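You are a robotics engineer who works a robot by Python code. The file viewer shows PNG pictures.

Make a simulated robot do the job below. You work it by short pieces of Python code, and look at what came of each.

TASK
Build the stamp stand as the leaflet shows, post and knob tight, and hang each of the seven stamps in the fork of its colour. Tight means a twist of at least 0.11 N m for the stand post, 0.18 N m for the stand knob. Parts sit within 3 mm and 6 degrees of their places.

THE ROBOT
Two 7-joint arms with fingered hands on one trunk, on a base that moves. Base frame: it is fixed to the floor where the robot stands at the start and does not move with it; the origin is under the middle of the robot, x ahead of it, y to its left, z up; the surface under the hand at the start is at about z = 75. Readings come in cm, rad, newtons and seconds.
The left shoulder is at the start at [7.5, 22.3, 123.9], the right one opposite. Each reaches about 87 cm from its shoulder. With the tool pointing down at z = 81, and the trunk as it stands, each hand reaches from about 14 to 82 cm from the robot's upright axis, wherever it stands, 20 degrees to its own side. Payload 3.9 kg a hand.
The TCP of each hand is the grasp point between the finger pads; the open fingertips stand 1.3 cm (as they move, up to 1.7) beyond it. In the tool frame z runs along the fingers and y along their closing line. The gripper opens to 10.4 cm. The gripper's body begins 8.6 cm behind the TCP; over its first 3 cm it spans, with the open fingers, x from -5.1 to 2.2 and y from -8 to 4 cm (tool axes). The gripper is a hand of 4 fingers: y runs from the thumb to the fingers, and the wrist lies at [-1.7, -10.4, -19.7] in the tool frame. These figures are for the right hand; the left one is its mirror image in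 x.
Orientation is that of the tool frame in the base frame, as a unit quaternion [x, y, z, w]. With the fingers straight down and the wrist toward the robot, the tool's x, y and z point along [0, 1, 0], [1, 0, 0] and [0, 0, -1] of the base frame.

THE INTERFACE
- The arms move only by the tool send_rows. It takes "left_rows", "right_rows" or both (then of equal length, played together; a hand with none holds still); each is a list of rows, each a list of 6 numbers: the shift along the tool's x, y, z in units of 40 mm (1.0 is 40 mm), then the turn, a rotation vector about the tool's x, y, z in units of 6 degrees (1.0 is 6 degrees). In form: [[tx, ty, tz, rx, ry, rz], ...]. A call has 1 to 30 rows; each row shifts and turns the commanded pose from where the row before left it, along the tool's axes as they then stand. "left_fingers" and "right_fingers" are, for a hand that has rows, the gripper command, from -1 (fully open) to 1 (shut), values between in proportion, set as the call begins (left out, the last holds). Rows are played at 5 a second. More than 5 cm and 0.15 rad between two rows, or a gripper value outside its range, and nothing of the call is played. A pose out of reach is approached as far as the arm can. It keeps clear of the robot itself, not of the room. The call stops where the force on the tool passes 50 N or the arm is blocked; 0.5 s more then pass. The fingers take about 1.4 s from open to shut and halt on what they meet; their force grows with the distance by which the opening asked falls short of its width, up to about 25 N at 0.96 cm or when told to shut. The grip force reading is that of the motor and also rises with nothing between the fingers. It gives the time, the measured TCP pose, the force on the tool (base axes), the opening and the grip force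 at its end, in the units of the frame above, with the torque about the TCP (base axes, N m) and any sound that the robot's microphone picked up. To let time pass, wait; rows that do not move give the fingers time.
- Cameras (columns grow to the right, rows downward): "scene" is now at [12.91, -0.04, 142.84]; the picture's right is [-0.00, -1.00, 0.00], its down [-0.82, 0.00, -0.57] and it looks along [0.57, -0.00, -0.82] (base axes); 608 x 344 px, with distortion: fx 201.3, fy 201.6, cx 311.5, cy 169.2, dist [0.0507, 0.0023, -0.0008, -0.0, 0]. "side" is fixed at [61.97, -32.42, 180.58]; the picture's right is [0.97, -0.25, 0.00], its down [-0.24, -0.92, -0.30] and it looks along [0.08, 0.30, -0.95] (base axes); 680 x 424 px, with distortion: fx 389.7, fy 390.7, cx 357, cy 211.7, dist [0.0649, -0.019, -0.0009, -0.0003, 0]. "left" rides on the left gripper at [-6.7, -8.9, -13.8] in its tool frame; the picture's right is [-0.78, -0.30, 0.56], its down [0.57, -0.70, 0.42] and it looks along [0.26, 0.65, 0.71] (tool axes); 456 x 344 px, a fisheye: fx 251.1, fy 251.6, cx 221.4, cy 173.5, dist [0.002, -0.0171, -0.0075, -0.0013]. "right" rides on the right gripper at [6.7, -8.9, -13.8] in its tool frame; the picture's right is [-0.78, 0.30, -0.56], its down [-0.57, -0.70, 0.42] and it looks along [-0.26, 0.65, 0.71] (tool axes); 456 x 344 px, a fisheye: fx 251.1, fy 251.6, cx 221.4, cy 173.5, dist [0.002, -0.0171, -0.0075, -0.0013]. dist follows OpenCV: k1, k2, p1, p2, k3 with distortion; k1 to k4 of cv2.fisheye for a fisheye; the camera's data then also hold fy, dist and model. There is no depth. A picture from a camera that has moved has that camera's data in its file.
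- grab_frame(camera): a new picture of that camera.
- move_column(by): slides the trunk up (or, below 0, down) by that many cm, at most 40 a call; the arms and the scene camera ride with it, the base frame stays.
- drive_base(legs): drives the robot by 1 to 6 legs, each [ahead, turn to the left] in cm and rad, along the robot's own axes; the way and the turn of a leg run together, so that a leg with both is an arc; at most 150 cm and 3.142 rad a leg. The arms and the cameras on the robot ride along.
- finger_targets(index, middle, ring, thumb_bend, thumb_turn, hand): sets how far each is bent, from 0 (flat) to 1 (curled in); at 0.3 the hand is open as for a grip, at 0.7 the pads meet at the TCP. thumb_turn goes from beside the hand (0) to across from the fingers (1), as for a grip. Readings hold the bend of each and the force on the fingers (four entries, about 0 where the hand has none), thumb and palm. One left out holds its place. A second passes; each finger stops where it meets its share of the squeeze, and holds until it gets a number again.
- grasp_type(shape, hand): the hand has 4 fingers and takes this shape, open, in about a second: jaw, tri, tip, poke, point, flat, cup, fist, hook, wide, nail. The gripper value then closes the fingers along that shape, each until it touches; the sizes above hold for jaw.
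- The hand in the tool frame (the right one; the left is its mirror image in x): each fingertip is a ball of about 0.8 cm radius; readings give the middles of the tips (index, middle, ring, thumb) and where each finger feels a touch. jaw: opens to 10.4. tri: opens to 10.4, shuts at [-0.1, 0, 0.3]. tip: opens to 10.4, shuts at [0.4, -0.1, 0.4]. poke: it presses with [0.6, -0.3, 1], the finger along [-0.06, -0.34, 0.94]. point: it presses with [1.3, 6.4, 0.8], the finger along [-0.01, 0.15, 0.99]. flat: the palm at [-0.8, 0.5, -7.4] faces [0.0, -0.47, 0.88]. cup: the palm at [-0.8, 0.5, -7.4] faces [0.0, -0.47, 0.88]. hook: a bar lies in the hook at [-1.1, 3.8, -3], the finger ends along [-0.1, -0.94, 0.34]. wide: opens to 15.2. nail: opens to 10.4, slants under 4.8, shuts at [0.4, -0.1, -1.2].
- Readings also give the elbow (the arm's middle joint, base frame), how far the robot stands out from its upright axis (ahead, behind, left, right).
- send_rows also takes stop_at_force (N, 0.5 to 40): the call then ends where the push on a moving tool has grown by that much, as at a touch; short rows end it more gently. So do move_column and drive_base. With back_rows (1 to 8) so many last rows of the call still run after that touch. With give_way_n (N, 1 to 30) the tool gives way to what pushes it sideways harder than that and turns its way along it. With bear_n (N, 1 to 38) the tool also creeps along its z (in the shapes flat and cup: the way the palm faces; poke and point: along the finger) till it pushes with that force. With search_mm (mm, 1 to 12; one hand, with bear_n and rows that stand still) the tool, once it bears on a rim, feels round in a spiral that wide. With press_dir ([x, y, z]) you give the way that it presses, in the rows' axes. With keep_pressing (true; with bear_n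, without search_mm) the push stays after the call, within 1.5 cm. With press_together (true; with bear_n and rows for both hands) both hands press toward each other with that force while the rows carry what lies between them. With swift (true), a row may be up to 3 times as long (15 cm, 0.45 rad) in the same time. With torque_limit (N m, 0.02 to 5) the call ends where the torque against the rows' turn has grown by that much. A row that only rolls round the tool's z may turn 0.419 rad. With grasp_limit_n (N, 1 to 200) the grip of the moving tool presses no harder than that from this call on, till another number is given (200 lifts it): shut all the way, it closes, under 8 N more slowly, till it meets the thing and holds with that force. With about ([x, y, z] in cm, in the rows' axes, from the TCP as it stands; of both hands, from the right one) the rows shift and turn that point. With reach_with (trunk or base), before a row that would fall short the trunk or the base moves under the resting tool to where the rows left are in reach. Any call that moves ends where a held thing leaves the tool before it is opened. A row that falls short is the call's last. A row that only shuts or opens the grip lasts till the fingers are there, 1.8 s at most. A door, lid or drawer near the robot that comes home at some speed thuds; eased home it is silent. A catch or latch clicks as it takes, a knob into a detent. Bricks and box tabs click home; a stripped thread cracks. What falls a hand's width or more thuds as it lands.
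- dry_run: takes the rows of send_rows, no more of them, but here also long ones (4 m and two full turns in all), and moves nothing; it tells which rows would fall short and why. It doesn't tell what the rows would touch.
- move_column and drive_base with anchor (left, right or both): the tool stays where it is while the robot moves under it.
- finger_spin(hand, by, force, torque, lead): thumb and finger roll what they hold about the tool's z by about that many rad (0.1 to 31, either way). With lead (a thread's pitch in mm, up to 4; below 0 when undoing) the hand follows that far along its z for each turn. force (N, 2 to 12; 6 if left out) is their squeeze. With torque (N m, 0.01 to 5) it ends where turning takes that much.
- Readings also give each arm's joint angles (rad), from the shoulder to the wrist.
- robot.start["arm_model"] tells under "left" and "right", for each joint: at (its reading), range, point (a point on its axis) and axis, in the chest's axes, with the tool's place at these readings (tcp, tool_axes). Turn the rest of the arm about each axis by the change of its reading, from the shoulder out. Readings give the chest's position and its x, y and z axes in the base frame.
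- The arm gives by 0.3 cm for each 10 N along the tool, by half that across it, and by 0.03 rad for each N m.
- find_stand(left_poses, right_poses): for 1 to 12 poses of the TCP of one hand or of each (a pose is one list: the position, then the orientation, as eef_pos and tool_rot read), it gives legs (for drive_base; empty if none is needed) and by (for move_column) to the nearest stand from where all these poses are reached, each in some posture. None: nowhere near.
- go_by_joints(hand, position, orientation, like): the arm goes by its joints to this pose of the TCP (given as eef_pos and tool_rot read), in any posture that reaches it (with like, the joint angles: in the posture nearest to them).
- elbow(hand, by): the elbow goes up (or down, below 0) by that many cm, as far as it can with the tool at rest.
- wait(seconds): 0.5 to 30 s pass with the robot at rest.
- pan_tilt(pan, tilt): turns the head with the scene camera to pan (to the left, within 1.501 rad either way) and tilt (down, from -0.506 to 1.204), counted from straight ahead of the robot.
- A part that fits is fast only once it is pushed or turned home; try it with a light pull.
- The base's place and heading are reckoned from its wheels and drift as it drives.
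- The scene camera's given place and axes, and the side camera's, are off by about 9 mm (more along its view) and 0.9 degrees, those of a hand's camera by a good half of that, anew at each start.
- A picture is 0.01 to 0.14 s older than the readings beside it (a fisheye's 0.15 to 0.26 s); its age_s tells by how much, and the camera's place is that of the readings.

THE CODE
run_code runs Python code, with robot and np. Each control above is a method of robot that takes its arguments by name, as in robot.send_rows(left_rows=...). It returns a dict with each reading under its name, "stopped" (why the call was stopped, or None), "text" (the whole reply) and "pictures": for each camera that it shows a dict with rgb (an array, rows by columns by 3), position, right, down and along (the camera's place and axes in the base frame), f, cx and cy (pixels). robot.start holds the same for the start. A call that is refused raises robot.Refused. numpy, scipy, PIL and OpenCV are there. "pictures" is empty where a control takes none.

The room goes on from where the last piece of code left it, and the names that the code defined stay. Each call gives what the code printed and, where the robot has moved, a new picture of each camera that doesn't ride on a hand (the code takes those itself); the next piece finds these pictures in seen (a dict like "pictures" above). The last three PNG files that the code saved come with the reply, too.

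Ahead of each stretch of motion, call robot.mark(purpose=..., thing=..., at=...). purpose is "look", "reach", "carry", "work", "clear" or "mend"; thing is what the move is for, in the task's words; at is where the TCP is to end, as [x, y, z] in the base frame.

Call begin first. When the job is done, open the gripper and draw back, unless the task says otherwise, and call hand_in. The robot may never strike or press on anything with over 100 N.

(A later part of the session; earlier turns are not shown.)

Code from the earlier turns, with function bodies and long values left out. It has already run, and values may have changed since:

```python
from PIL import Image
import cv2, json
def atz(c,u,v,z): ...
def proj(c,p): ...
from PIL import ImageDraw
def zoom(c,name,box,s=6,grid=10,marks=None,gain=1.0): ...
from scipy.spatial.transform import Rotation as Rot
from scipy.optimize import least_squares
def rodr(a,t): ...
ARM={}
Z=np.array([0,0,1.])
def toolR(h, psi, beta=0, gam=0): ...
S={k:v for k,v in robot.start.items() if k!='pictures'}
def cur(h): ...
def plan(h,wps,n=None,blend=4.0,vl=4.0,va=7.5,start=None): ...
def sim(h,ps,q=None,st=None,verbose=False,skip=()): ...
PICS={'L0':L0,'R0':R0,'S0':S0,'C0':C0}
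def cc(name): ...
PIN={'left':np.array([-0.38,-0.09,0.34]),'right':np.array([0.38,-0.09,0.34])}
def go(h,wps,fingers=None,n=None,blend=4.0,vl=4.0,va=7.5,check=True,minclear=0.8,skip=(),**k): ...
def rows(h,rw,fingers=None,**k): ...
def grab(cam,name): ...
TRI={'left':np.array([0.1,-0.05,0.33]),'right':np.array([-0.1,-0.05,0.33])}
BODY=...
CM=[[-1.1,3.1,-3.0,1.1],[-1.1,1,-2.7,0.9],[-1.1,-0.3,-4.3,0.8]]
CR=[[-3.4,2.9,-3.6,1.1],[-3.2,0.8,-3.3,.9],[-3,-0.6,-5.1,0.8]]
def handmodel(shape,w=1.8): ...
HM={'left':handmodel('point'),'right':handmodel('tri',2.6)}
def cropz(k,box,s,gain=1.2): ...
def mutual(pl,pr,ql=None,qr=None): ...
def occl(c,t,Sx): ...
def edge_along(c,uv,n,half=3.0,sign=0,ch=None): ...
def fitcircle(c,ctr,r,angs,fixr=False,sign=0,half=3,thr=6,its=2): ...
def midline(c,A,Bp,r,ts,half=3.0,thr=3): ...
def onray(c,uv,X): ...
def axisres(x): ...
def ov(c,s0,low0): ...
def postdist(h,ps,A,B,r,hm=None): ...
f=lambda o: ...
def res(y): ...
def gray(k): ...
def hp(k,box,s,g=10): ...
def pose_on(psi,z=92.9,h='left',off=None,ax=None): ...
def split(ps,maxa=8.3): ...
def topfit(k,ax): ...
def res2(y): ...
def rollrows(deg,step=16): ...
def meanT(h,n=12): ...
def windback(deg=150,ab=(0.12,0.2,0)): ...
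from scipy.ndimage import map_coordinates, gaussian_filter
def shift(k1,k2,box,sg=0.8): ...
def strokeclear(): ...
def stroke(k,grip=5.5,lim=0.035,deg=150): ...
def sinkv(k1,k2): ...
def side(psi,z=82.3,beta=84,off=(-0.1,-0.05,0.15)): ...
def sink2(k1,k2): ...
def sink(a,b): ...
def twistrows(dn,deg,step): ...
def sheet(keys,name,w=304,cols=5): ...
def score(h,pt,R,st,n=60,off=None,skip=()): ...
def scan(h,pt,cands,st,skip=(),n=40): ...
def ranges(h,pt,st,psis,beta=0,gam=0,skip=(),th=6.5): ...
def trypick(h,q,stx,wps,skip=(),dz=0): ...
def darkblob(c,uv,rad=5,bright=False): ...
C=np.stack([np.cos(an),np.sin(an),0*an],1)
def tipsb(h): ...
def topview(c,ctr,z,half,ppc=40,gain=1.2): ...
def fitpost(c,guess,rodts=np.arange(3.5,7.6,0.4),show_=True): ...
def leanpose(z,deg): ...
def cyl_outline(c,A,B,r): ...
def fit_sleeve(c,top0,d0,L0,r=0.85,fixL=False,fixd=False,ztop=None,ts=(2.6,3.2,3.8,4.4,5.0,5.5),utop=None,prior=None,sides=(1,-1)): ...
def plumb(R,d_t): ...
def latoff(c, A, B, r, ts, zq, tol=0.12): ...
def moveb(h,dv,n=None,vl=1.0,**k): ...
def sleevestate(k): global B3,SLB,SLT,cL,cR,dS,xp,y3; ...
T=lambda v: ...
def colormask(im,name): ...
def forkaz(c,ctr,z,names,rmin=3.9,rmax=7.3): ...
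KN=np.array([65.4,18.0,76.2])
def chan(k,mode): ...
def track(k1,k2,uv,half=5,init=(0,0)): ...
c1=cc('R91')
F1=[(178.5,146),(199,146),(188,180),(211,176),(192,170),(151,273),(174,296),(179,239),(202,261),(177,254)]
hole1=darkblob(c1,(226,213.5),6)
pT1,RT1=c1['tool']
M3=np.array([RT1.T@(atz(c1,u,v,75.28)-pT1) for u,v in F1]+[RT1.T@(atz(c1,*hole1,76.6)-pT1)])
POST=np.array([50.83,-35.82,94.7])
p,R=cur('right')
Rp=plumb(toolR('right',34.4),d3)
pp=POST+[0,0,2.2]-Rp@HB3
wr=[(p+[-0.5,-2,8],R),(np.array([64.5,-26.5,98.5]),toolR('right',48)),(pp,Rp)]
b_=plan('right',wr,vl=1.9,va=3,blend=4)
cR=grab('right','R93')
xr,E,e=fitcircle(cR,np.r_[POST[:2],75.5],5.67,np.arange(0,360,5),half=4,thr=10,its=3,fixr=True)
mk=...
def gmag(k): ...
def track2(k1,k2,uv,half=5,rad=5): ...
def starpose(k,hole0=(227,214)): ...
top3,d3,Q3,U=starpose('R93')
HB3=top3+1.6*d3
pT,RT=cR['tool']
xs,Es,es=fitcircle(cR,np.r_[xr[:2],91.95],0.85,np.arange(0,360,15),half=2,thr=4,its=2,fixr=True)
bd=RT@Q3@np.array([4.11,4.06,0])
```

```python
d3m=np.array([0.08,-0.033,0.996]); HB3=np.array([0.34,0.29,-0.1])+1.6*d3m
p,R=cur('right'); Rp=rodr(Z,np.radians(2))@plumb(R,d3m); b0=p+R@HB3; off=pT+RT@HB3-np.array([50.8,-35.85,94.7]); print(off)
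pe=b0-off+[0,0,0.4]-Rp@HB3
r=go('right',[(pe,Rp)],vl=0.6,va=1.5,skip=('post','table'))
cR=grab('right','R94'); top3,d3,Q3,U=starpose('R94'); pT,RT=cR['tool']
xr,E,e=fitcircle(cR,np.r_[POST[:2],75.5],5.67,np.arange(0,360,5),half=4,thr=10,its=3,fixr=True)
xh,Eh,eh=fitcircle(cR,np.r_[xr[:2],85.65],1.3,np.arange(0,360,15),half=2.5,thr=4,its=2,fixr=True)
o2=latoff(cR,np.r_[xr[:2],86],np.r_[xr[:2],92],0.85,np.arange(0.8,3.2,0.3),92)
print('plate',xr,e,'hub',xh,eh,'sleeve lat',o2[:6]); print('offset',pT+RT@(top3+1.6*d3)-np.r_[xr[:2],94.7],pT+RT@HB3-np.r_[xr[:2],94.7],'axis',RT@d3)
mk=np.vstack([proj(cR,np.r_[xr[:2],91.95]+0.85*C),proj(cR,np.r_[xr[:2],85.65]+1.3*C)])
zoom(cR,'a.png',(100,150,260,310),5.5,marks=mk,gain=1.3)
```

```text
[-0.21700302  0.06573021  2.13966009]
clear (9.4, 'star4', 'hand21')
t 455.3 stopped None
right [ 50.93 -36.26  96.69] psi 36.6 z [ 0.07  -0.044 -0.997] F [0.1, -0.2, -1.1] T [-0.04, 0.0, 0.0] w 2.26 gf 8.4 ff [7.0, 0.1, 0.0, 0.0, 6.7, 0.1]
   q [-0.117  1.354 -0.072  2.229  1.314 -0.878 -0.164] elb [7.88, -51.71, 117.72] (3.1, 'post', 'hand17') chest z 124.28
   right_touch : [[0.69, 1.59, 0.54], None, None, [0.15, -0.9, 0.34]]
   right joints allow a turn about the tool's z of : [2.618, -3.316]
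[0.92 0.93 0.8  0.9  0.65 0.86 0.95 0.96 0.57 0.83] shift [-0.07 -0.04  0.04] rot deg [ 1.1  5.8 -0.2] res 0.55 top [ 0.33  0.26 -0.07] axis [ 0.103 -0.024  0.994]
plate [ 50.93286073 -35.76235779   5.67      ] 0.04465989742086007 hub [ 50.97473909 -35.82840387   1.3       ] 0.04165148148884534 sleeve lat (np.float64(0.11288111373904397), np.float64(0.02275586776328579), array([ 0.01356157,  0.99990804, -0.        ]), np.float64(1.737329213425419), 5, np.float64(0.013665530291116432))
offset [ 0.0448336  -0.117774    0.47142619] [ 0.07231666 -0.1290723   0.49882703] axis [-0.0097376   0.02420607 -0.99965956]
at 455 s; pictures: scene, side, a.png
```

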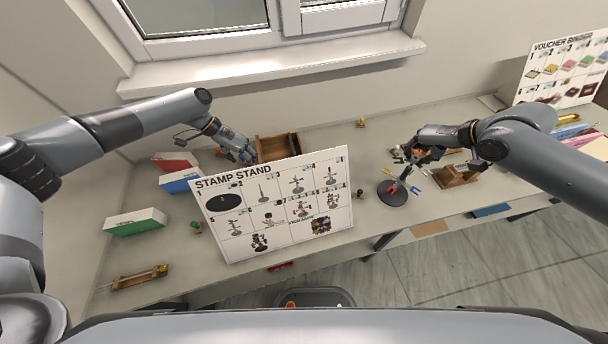

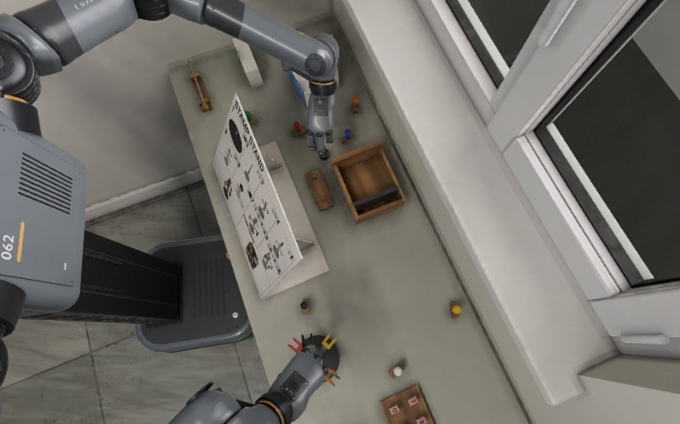

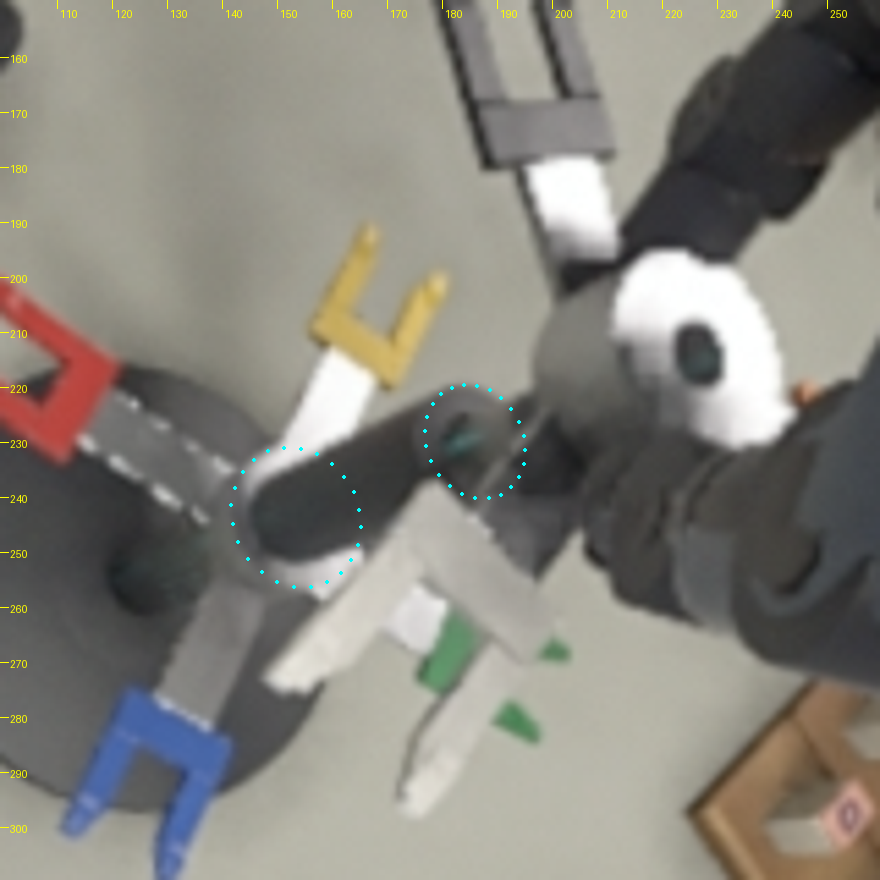

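```python
p,R=cur('right'); dn=[float(v) for v in R.T@(-Z)]
r=rows('right',[T([-0.08,0.1,-0.15]),T([0,0,-0.25]),T([0,0,-0.25]),T([0,0,-0.3]),T([0,0,-0.3])],stop_at_force=4)
if not r['stopped']:
    p,R=cur('right'); pts=[np.zeros(2)]+[0.08*np.array([np.cos(a),np.sin(a)]) for a in np.radians(np.arange(90,90+720,60))]+[np.zeros(2)]
    r=rows('right',[T(np.r_[b-a,0]) for a,b in zip(pts[:-1],pts[1:])],bear_n=2.5,press_dir=dn)
cR=grab('right','R95'); p,R=cur('right'); print('hub bottom',p+R@HB3)
zoom(cR,'a.png',(100,150,260,310),5.5,gain=1.3)
```

```text
t 456.7 stopped None
right [ 50.74 -36.21  95.28] psi 36.6 z [ 0.07  -0.044 -0.997] F [0.4, 0.6, -1.4] T [0.0, 0.0, 0.01] w 2.26 gf 8.2 ff [7.1, 0.1, 0.0, 0.0, 6.6, 0.0]
   q [-0.126  1.337 -0.101  2.224  1.279 -0.859 -0.166] elb [7.92, -51.58, 116.96] (2.0, 'post', 'hand17') chest z 124.28
   right_touch : [[0.68, 1.54, 0.57], None, None, [0.19, -0.86, 0.3]]
   right joints allow a turn about the tool's z of : [1.92, -3.316]
   tips [[0.92, 2.05, 0.4], [-1.08, -0.26, -5.72], [-3.03, -0.49, -6.41], [-0.07, -1.47, 0.32]]
t 459.6 stopped None
right [ 50.72 -36.28  94.25] psi 36.4 z [ 0.073 -0.046 -0.996] F [0.5, 0.1, -0.8] T [0.0, 0.0, -0.01] w 2.27 gf 7.9 ff [7.3, 0.0, 0.1, 0.0, 6.8, 0.0]
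   q [-0.122  1.323 -0.129  2.211  1.255 -0.845 -0.171] elb [8.01, -51.48, 116.58] (1.4, 'post', 'hand17') chest z 124.28
   right_touch : [[0.81, 1.61, 0.5], None, None, [0.17, -0.92, 0.33]]
   right joints allow a turn about the tool's z of : [1.92, -3.316]
   tips [[0.92, 2.05, 0.4], [-1.08, -0.26, -5.72], [-3.03, -0.49, -6.41], [-0.07, -1.47, 0.32]]
hub bottom [ 50.74377371 -35.83170213  92.73191152]
at 460 s; pictures: scene, side, a.png
```

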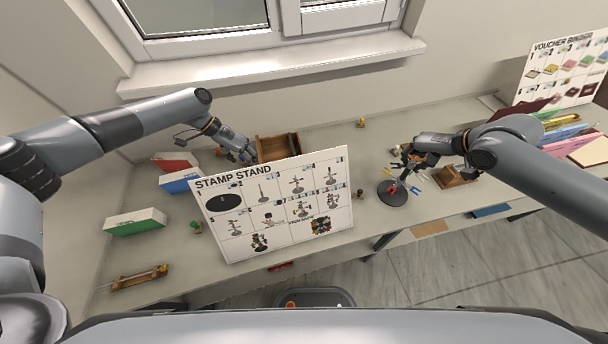

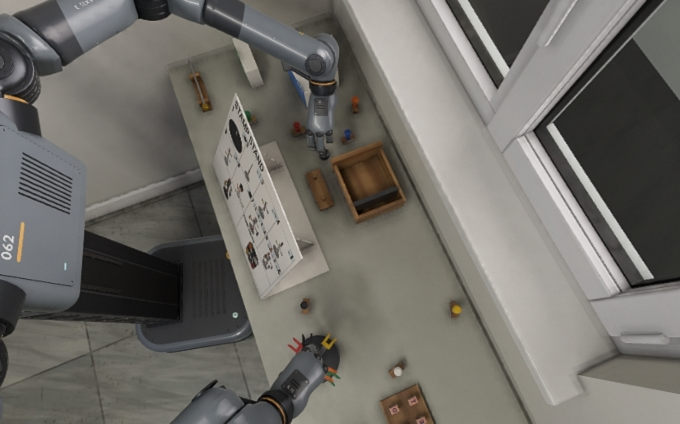

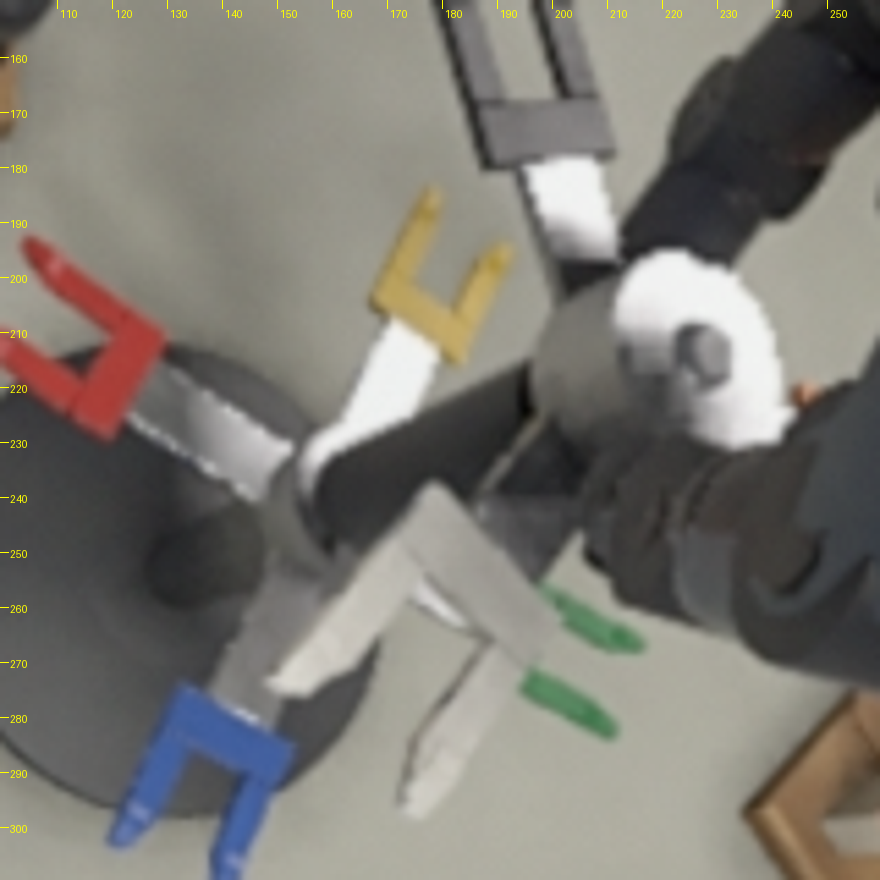

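```python
p,R=cur('right'); dn=[float(v) for v in R.T@(-Z)]
r=rows('right',[T([0,0,-0.25]),T([0,0,-0.25])]+[[0]*6]*7,bear_n=3.5,press_dir=dn)
cR=grab('right','R96'); p,R=cur('right'); print('hub bottom',p+R@HB3); pT,RT=cR['tool']
top3,d3,Q3,U=starpose('R96'); bd=RT@Q3@np.array([4.11,4.06,0]); print('black az',np.degrees(np.arctan2(bd[1],bd[0])))
xr,E,e=fitcircle(cR,np.r_[POST[:2],75.5],5.67,np.arange(0,360,5),half=4,thr=10,its=3,fixr=True); print(xr,forkaz(cR,xr[:2],84.3,['red','yellow','blue']))
zoom(cR,'a.png',(100,130,270,310),5,gain=1.3)
Image.fromarray(np.hstack([topview(cR,xr[:2],84.3,7.5,45),topview(cR,xr[:2],92.2,7.5,45)])).save('b.png')
```

```text
t 461.6 stopped None
right [ 50.82 -36.21  93.43] psi 36.4 z [ 0.073 -0.046 -0.996] F [-0.2, 0.2, 2.2] T [0.01, -0.03, 0.01] w 2.27 gf 8.3 ff [8.1, 0.1, 0.1, 0.1, 7.2, 0.0]
   q [-0.119  1.309 -0.154  2.201  1.236 -0.833 -0.176] elb [7.91, -51.4, 116.19] (0.6, 'post', 'hand11') chest z 124.28
   left_mean force : [-0.26, -0.19, 0.04]
   right_mean force : [0.43, -0.19, 2.01]
   right_touch : [[0.77, 1.64, 0.5], None, None, [0.16, -0.85, 0.36]]
   right joints allow a turn about the tool's z of : [1.92, -3.316]
   tips [[0.92, 2.05, 0.4], [-1.08, -0.26, -5.72], [-3.03, -0.49, -6.41], [-0.07, -1.47, 0.32]]
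hub bottom [ 50.84377371 -35.76170213  91.91191152]
[0.96 0.93 0.83 0.92 0.72 0.59 0.93 0.92 0.56 0.73] shift [-0.15 -0.02  0.23] rot deg [ 1.4  8.4 -0.7] res 1.25 top [0.25 0.28 0.12] axis [ 0.147 -0.029  0.989]
black az 82.44834228466884
[ 50.87729987 -35.80544175   5.67      ] {'red': (127.5, 5.2, np.float64(4.89)), 'yellow': (37.7, 5.27, np.float64(2.52)), 'blue': (217.1, 5.18, np.float64(4.53))}
at 462 s; pictures: scene, side, a.png, b.png
```

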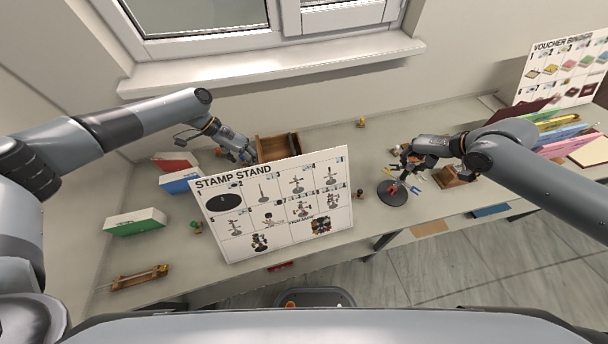

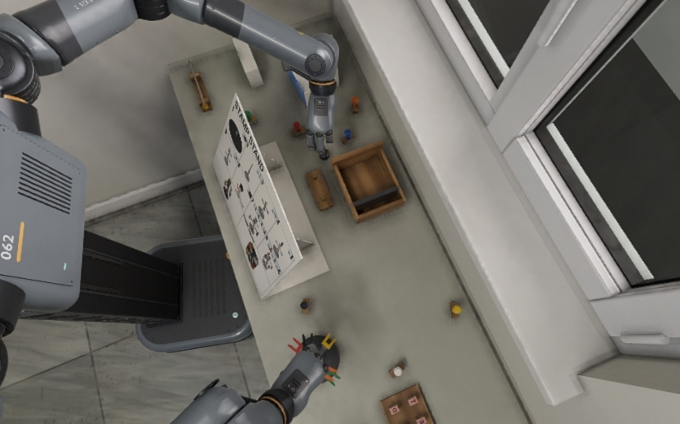

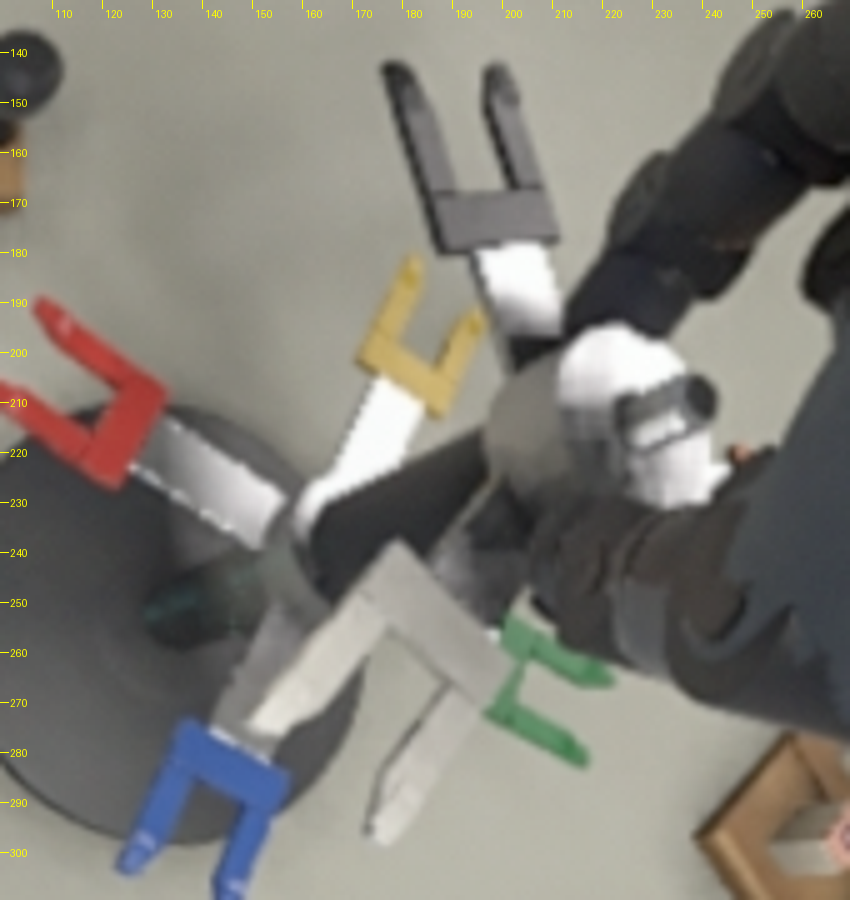

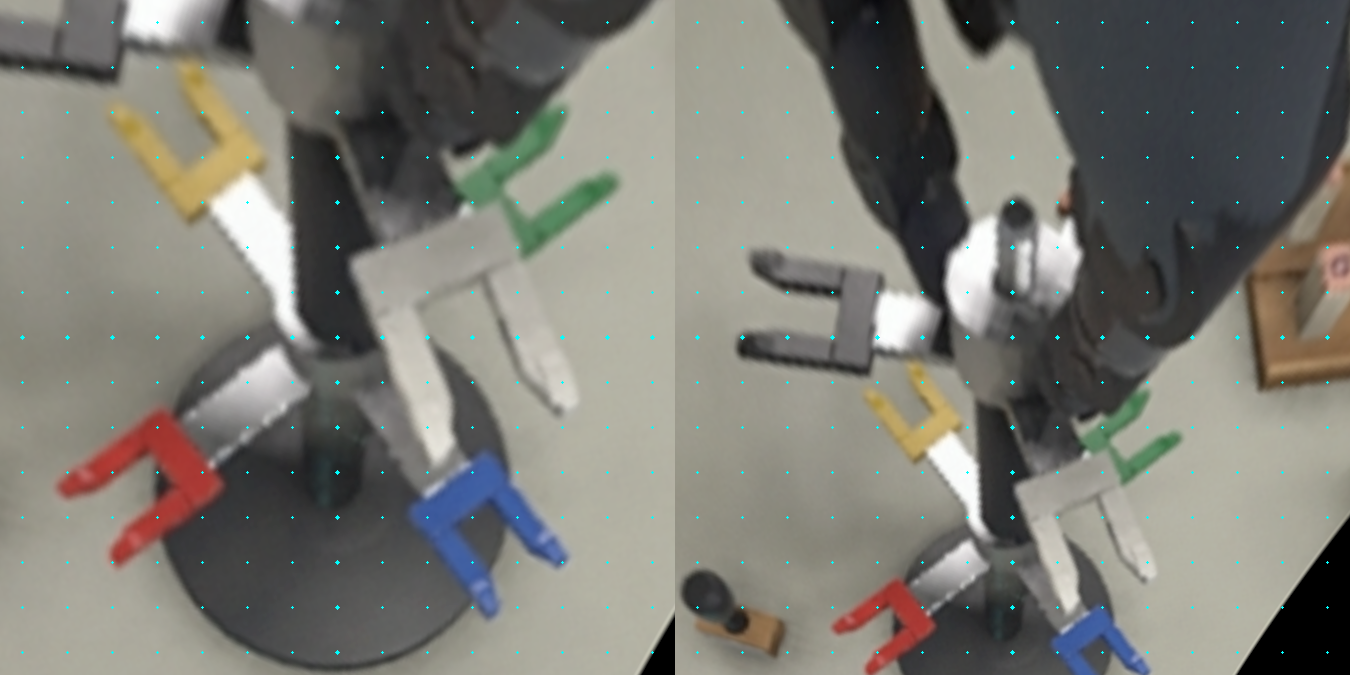

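```python
from PIL import Image
a=grab('side','S97'); b=grab('scene','C97'); c=grab('right','R97'); d=grab('left','L97')
Image.fromarray(a['rgb']).resize((1360,848),Image.LANCZOS).save('side.png')
Image.fromarray(b['rgb']).resize((1216,688),Image.LANCZOS).save('scene.png')
Image.fromarray(np.hstack([d['rgb'],c['rgb']])).resize((1824,688),Image.LANCZOS).save('hands.png')
```

```text
at 462 s; pictures: side.png, scene.png, hands.png
```

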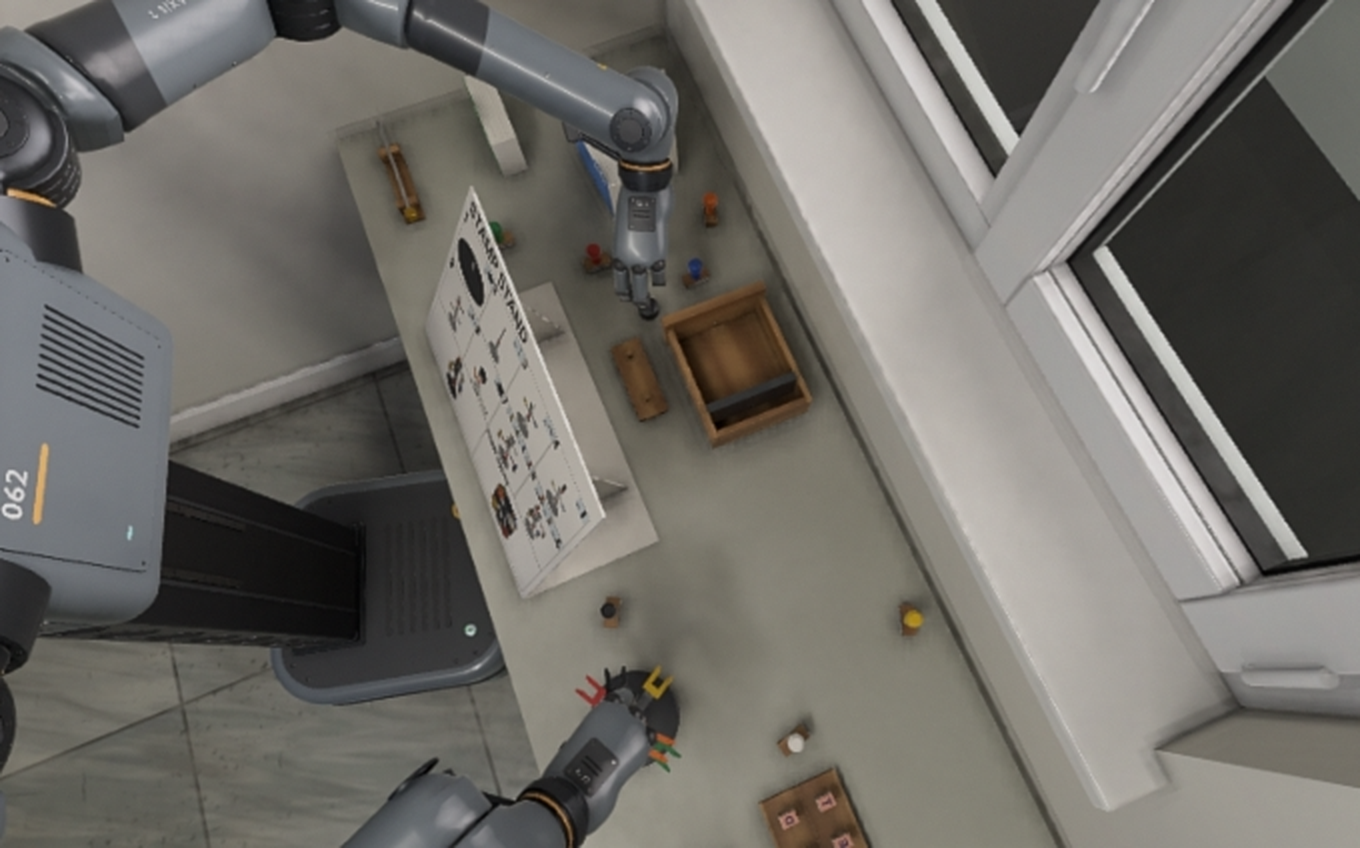

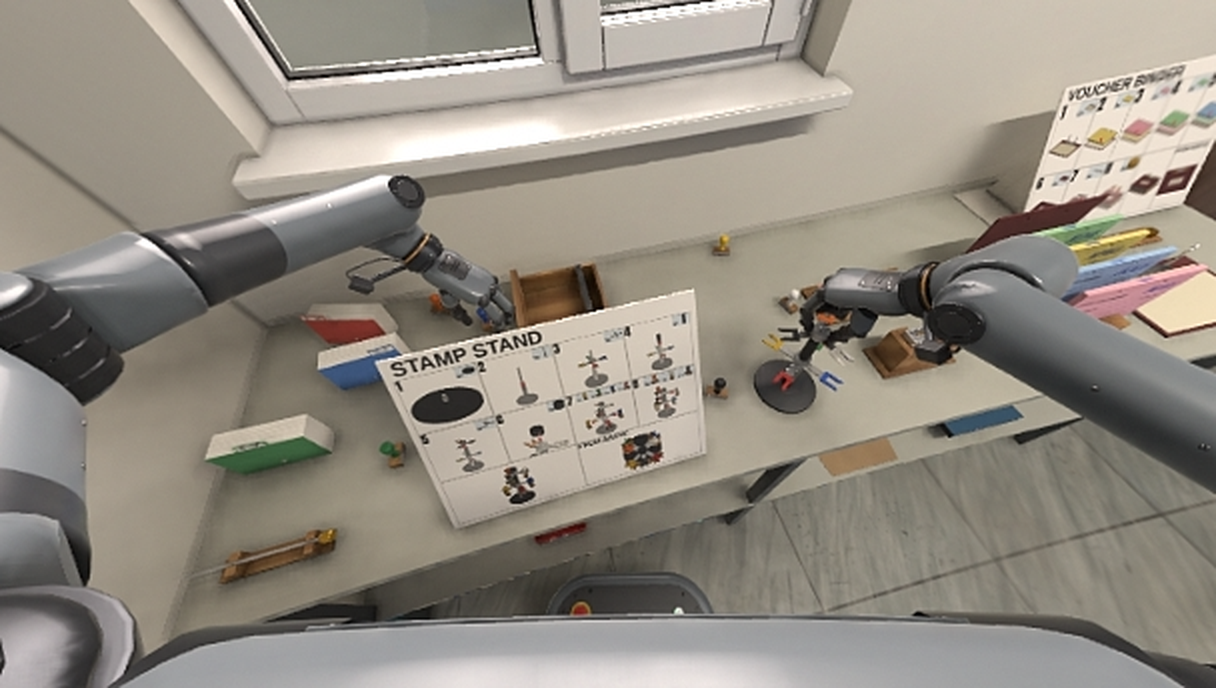

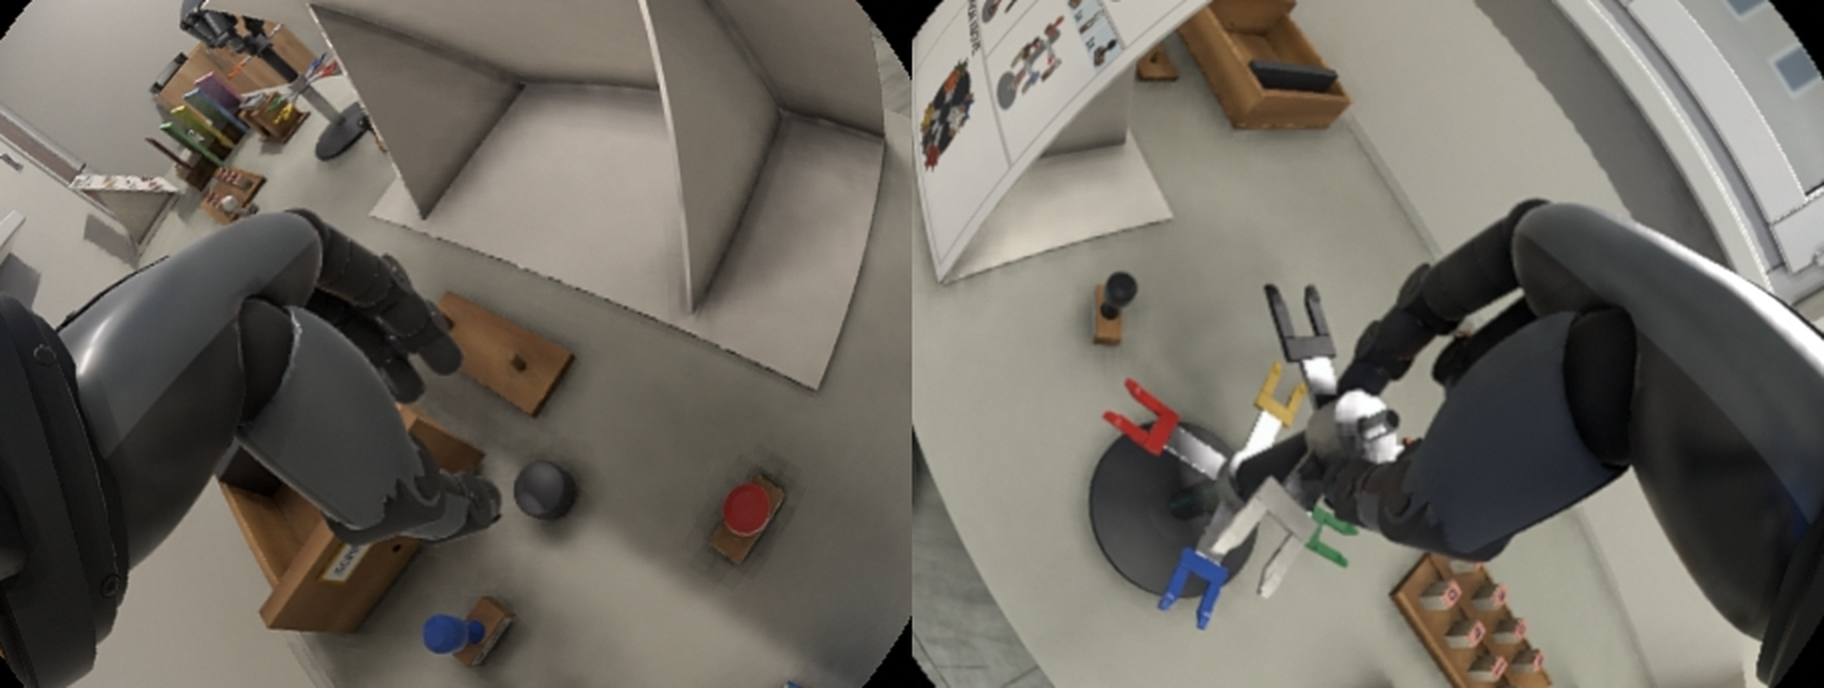

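```python
d=cc('L97'); zoom(d,'a.png',(240,215,305,280),s=14,grid=10,gain=1.6)
b=cc('C97'); zoom(b,'b.png',(185,140,360,270),s=7,grid=0)
print(list(PICS.keys()))
print(KN, POST)
```

```text
['L0', 'R0', 'S0', 'C0', 'L1', 'R1', 'C1', 'L2', 'R2', 'C2', 'S2', 'L3', 'R3', 'S3', 'C3', 'L4', 'R4', 'S4', 'C4', 'L5', 'L6', 'L7', 'L8', 'R8', 'S8', 'C8', 'L9', 'S9', 'L10', 'S10', 'L11', 'L12', 'L13', 'L14', 'L15', 'L16', 'L17', 'R17', 'C17', 'S17', 'L18', 'S18', 'L19', 'L20', 'L21', 'L22', 'L23', 'L24', 'L25', 'L26', 'R26', 'C26', 'S26', 'L27', 'L28', 'L29', 'R30', 'L30', 'R31', 'R32', 'R33', 'L33', 'C33', 'S33', 'L34', 'R34', 'S34', 'L35', 'R35', 'L36', 'R36', 'L37', 'R37', 'L38', 'R38', 'L39', 'R39', 'L40', 'R40', 'L41', 'R41', 'L42', 'R42', 'L43', 'R43', 'S44', 'L44', 'R44', 'L45', 'R45', 'R46', 'R47', 'L47', 'R48', 'R49', 'L49', 'R50', 'L50', 'R51', 'R52', 'R53', 'R54', 'R55', 'R56', 'R57', 'R58', 'R59', 'R60', 'L60', 'R61', 'R62', 'L62', 'L63', 'R63', 'L64', 'R64', 'L65', 'R65', 'L66', 'R66', 'C66', 'L67', 'R67', 'L68', 'R68', 'S68', 'L69', 'R69', 'C69', 'S69', 'R70', 'R71', 'L71', 'R72', 'L72', 'C72', 'R73', 'L73', 'R74', 'R75', 'R76', 'R77', 'R78', 'R79', 'L79', 'L80', 'R80', 'L81', 'R81', 'L82', 'R82', 'L83', 'R83', 'L84', 'R84', 'L85', 'R85', 'L86', 'R86', 'L87', 'R87', 'L88', 'R88', 'L89', 'R89', 'R90', 'R91', 'R92', 'R93', 'R94', 'R95', 'R96', 'S97', 'C97', 'R97', 'L97']
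[65.4 18.  76.2] [ 50.83 -35.82  94.7 ]
at 462 s; pictures: a.png, b.png
```

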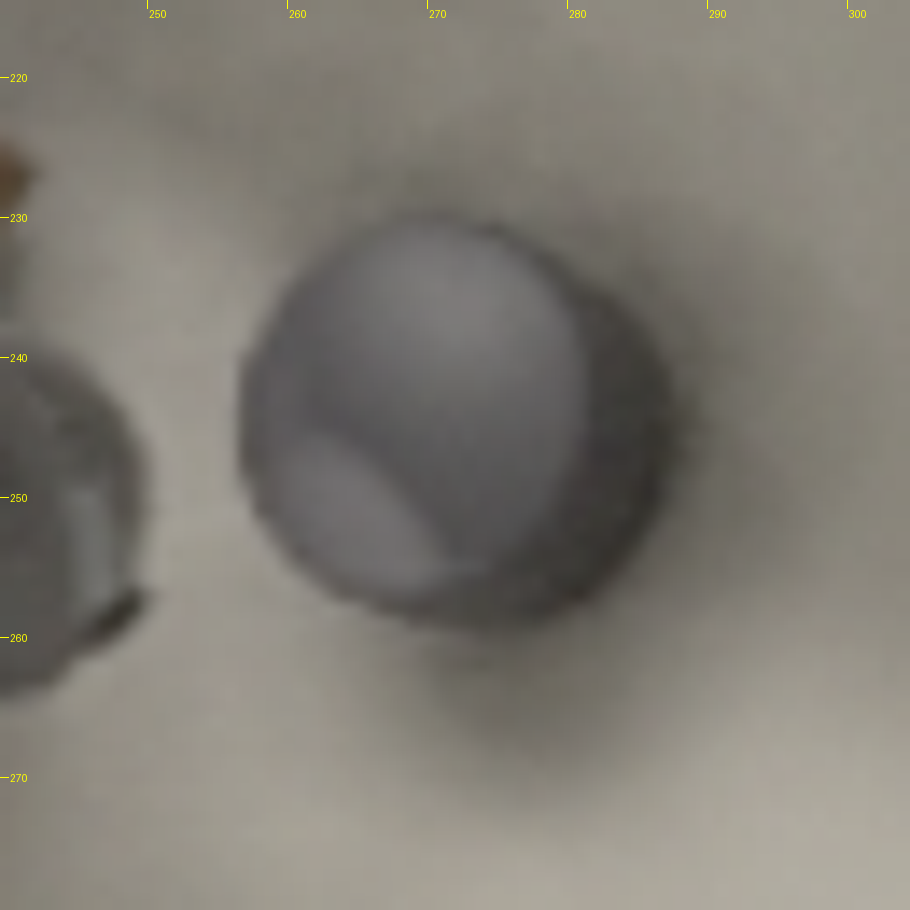

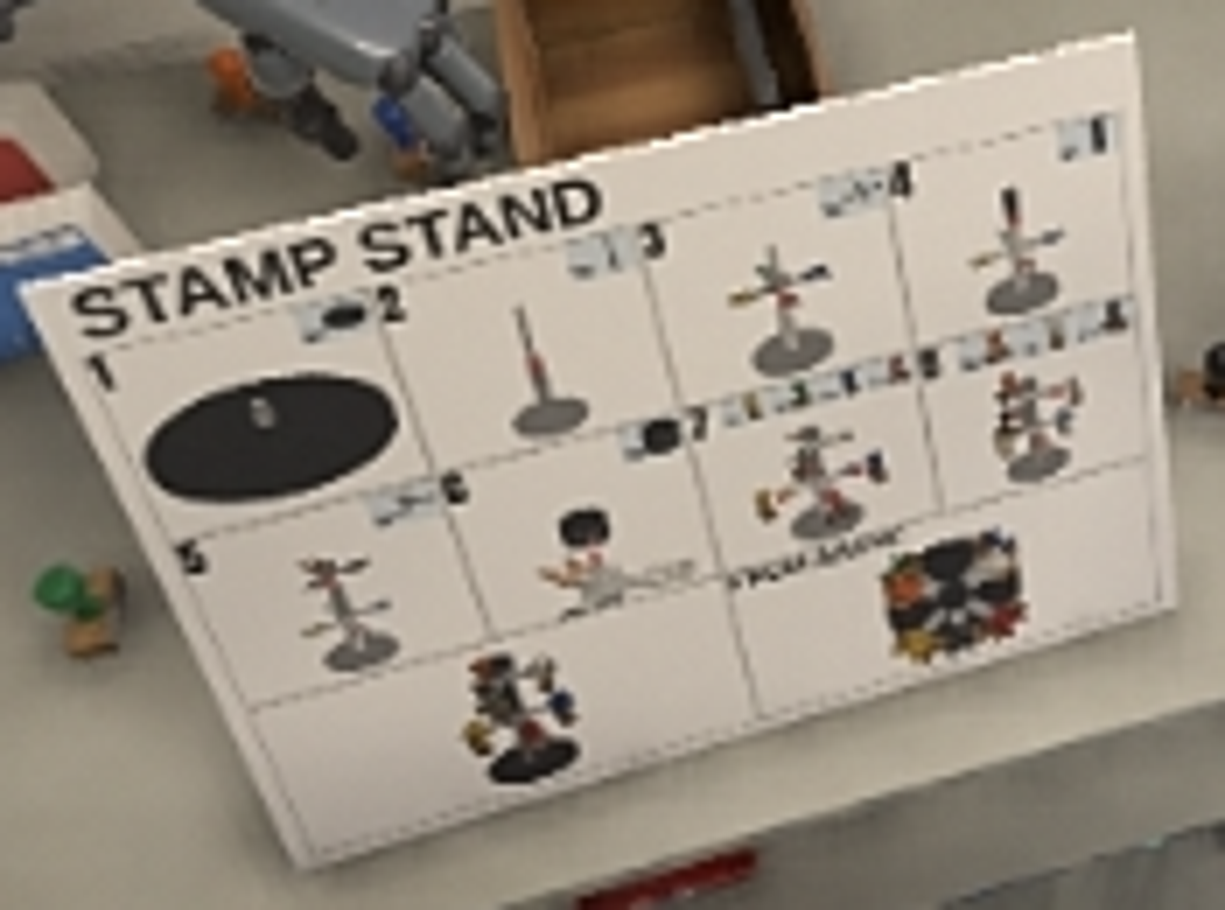

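```python
tiles=[];names=[]
for k in PICS:
    try: c=cc(k)
    except Exception as e: continue
    p=np.array([65.35,18.0,76.0]); v=p-np.array(c['position']); dist=np.linalg.norm(v)
    if v@np.array(c['along'])/dist<0.55 or dist>45: continue
    uv=proj(c,p); H,W=c['rgb'].shape[:2]
    if not(15<uv[0]<W-15 and 15<uv[1]<H-15): continue
    hw=int(max(10,251*3.0/dist)); u0,v0=int(uv[0]),int(uv[1])
    im=Image.fromarray((255*(c['rgb']/255.)**(1/1.5)).astype(np.uint8)).crop((u0-hw,v0-hw,u0+hw,v0+hw)).resize((240,240),Image.BICUBIC)
    ImageDraw.Draw(im).text((3,3),'%s d%.0f el%.0f'%(k,dist,np.degrees(np.arcsin(-v[2]/dist))),fill=(255,255,0)); tiles.append(im)
print(len(tiles)); n=6; M=Image.new('RGB',(240*n,240*((len(tiles)+n-1)//n)))
for i,t in enumerate(tiles): M.paste(t,(240*(i%n),240*(i//n)))
M.save('a.png')
```

```text
18
at 462 s; pictures: a.png
```

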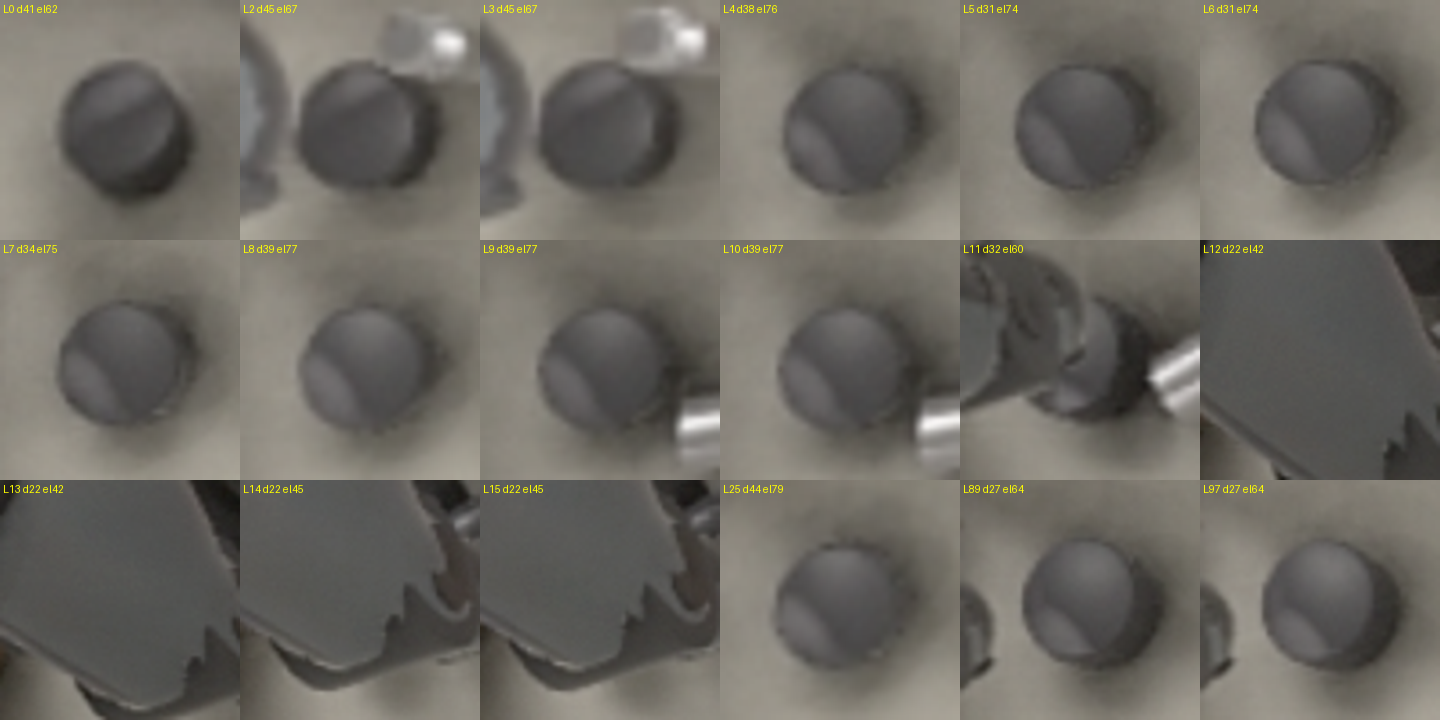

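```python
d=cc('L97'); print(d['position'])
top=np.array([[256.6,245],[258.3,237.5],[262,232.7],[269,229.9],[275.5,231.3],[279.8,236],[281.6,243],[280.2,250],[276,254.8],[270,256.8],[263,256.2],[258.3,251.5]])
bot=np.array([[284,236.3],[286.9,240.5],[287.6,246],[286.3,251.5],[282.5,256.3],[276,259.1],[270,259]])
def circ(W):
    s_=least_squares(lambda y: np.linalg.norm(W[:,:2]-y[:2],axis=1)-y[2],np.r_[W[:,:2].mean(0),1.4]); return s_.x.round(2),np.abs(s_.fun).max().round(2)
for z in (76,76.3,76.6,77): print(z,circ(np.array([atz(d,*t,z) for t in top])))
print('bot',circ(np.array([atz(d,*t,75.0) for t in bot])))
def res(y):
    A=np.array([atz(d,*t,y[3]) for t in top]); B=np.array([atz(d,*t,75.0) for t in bot])
    return np.r_[np.linalg.norm(A[:,:2]-y[:2],axis=1)-y[2],np.linalg.norm(B[:,:2]-y[:2],axis=1)-y[2]]
s_=least_squares(res,[65.3,18,1.4,76.5]); print(s_.x.round(2),np.abs(s_.fun).round(2))
kx=s_.x
zoom(d,'a.png',(240,215,305,280),s=14,grid=10,gain=1.6,marks=np.vstack([proj(d,np.r_[kx[:2],kx[3]]+kx[2]*C),proj(d,np.r_[kx[:2],75]+kx[2]*C)]))
# earlier leaflet close-ups
for k in ['C0','C1','C2','C3','C4','R0','R1','R2','R3','R4','L0','L1']:
    c=cc(k); p=np.array([40,8,84.]); print(k,np.round(c['position'],0),np.round(proj(c,p)))
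```

```text
[ 61.6327442   29.52504136 100.57609913]
76 (array([65.42, 17.78,  1.51]), np.float64(0.06))
76.3 (array([65.38, 17.93,  1.49]), np.float64(0.06))
76.6 (array([65.33, 18.07,  1.47]), np.float64(0.06))
77 (array([65.27, 18.26,  1.45]), np.float64(0.06))
bot (array([65.3 , 18.11,  1.49]), np.float64(0.03))
[65.3  18.14  1.46 76.75] [0.03 0.01 0.04 0.02 0.02 0.06 0.04 0.04 0.05 0.02 0.   0.03 0.02 0.02
 0.   0.01 0.   0.03 0.03]
C0 [ 13.   0. 144.] [288. 205.]
C1 [ 12.   0. 149.] [290. 211.]
C2 [ 18.  -3. 149.] [266. 236.]
C3 [ 18.  -3. 149.] [265. 236.]
C4 [ 18.  -3. 149.] [265. 236.]
R0 [ 35. -15. 117.] [-30. 153.]
R1 [ 35. -15. 122.] [-23. 168.]
R2 [ 37. -22. 122.] [-63. 179.]
R3 [ 37. -22. 122.] [-63. 179.]
R4 [ 32. -34.  93.] [-27.  -1.]
L0 [ 46.  15. 112.] [453. 294.]
L1 [ 46.  15. 117.] [442. 295.]
at 462 s; pictures: a.png
```

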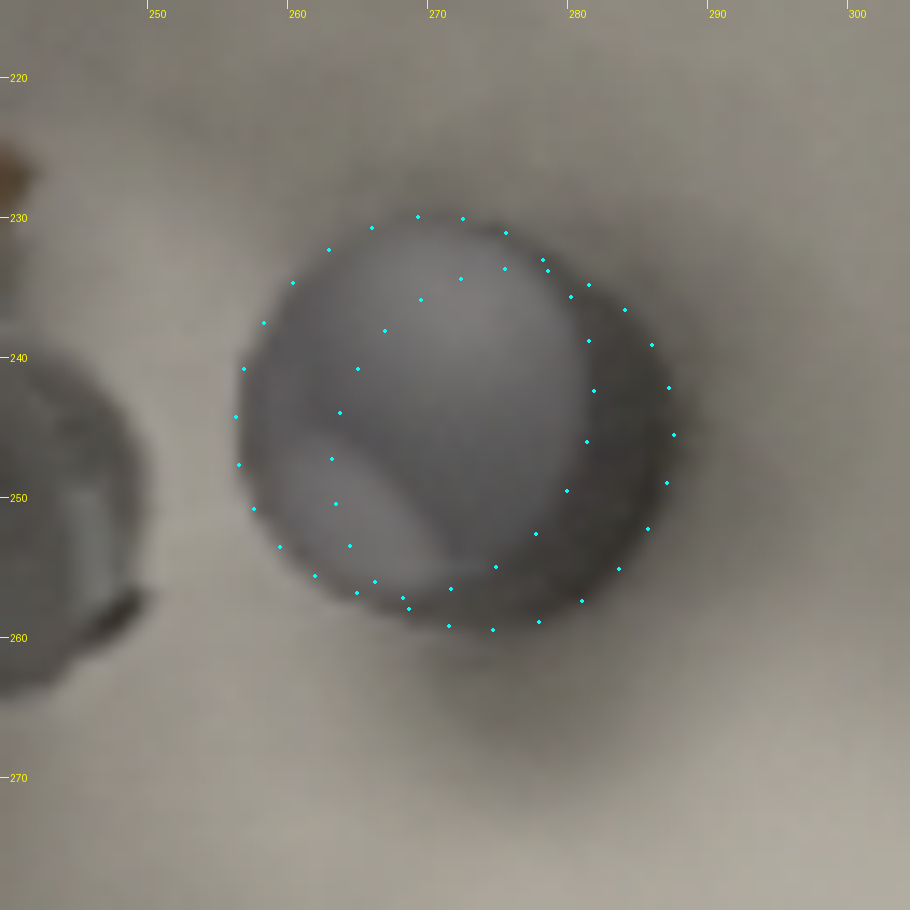

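```python
KN=np.array([65.3,18.13,76.05])
print(S['trunk travel left (down, up)'],S['left_joint angles'],S['right_joint angles']); print(ARM['left']['rng'].round(2)); print(ARM['right']['rng'].round(2)); print(PIN,TRI)
print(S['left_fingertips']); print(BODY,CM,CR)
```

```text
[-69.6, 24.4] [1.038, 1.068, -1.26, 1.333, 2.168, -1.169, -1.543] [-0.119, 1.309, -0.154, 2.201, 1.236, -0.833, -0.176]
[[-1.15  2.97]
 [-0.4   2.57]
 [-2.57  2.57]
 [ 0.03  2.51]
 [-2.86  2.86]
 [-2.01  2.01]
 [-3.    3.  ]]
[[-1.15  2.97]
 [-0.4   2.57]
 [-2.57  2.57]
 [ 0.03  2.51]
 [-2.86  2.86]
 [-2.01  2.01]
 [-3.    3.  ]]
{'left': array([-0.38, -0.09,  0.34]), 'right': array([ 0.38, -0.09,  0.34])} {'left': array([ 0.1 , -0.05,  0.33]), 'right': array([-0.1 , -0.05,  0.33])}
[[-0.95, 3.02, 0.41], [1.09, 2.91, 0.43], [3.11, -0.73, -5.43], [0.05, -3.13, 0.31]]
[[7.1, -9.8, -14.7, 2.0], [3.5, -8.2, -14.8, 1.2], [-1.7, -5.5, -13.2, 3.9], [-1.5, -2.5, -10.8, 3.3], [0, 0.5, -9.2, 2.3], [-2.8, 0.3, -9.4, 2.3], [1.1, 3.0, -7.2, 1.3], [-1.1, 3, -7.2, 1.3], [-3.4, 2.6, -7.6, 1.3], [0.3, -4.0, -7.8, 2.0]] [[-1.1, 3.1, -3.0, 1.1], [-1.1, 1, -2.7, 0.9], [-1.1, -0.3, -4.3, 0.8]] [[-3.4, 2.9, -3.6, 1.1], [-3.2, 0.8, -3.3, 0.9], [-3, -0.6, -5.1, 0.8]]
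at 462 s; pictures: none, as the robot has not moved
```

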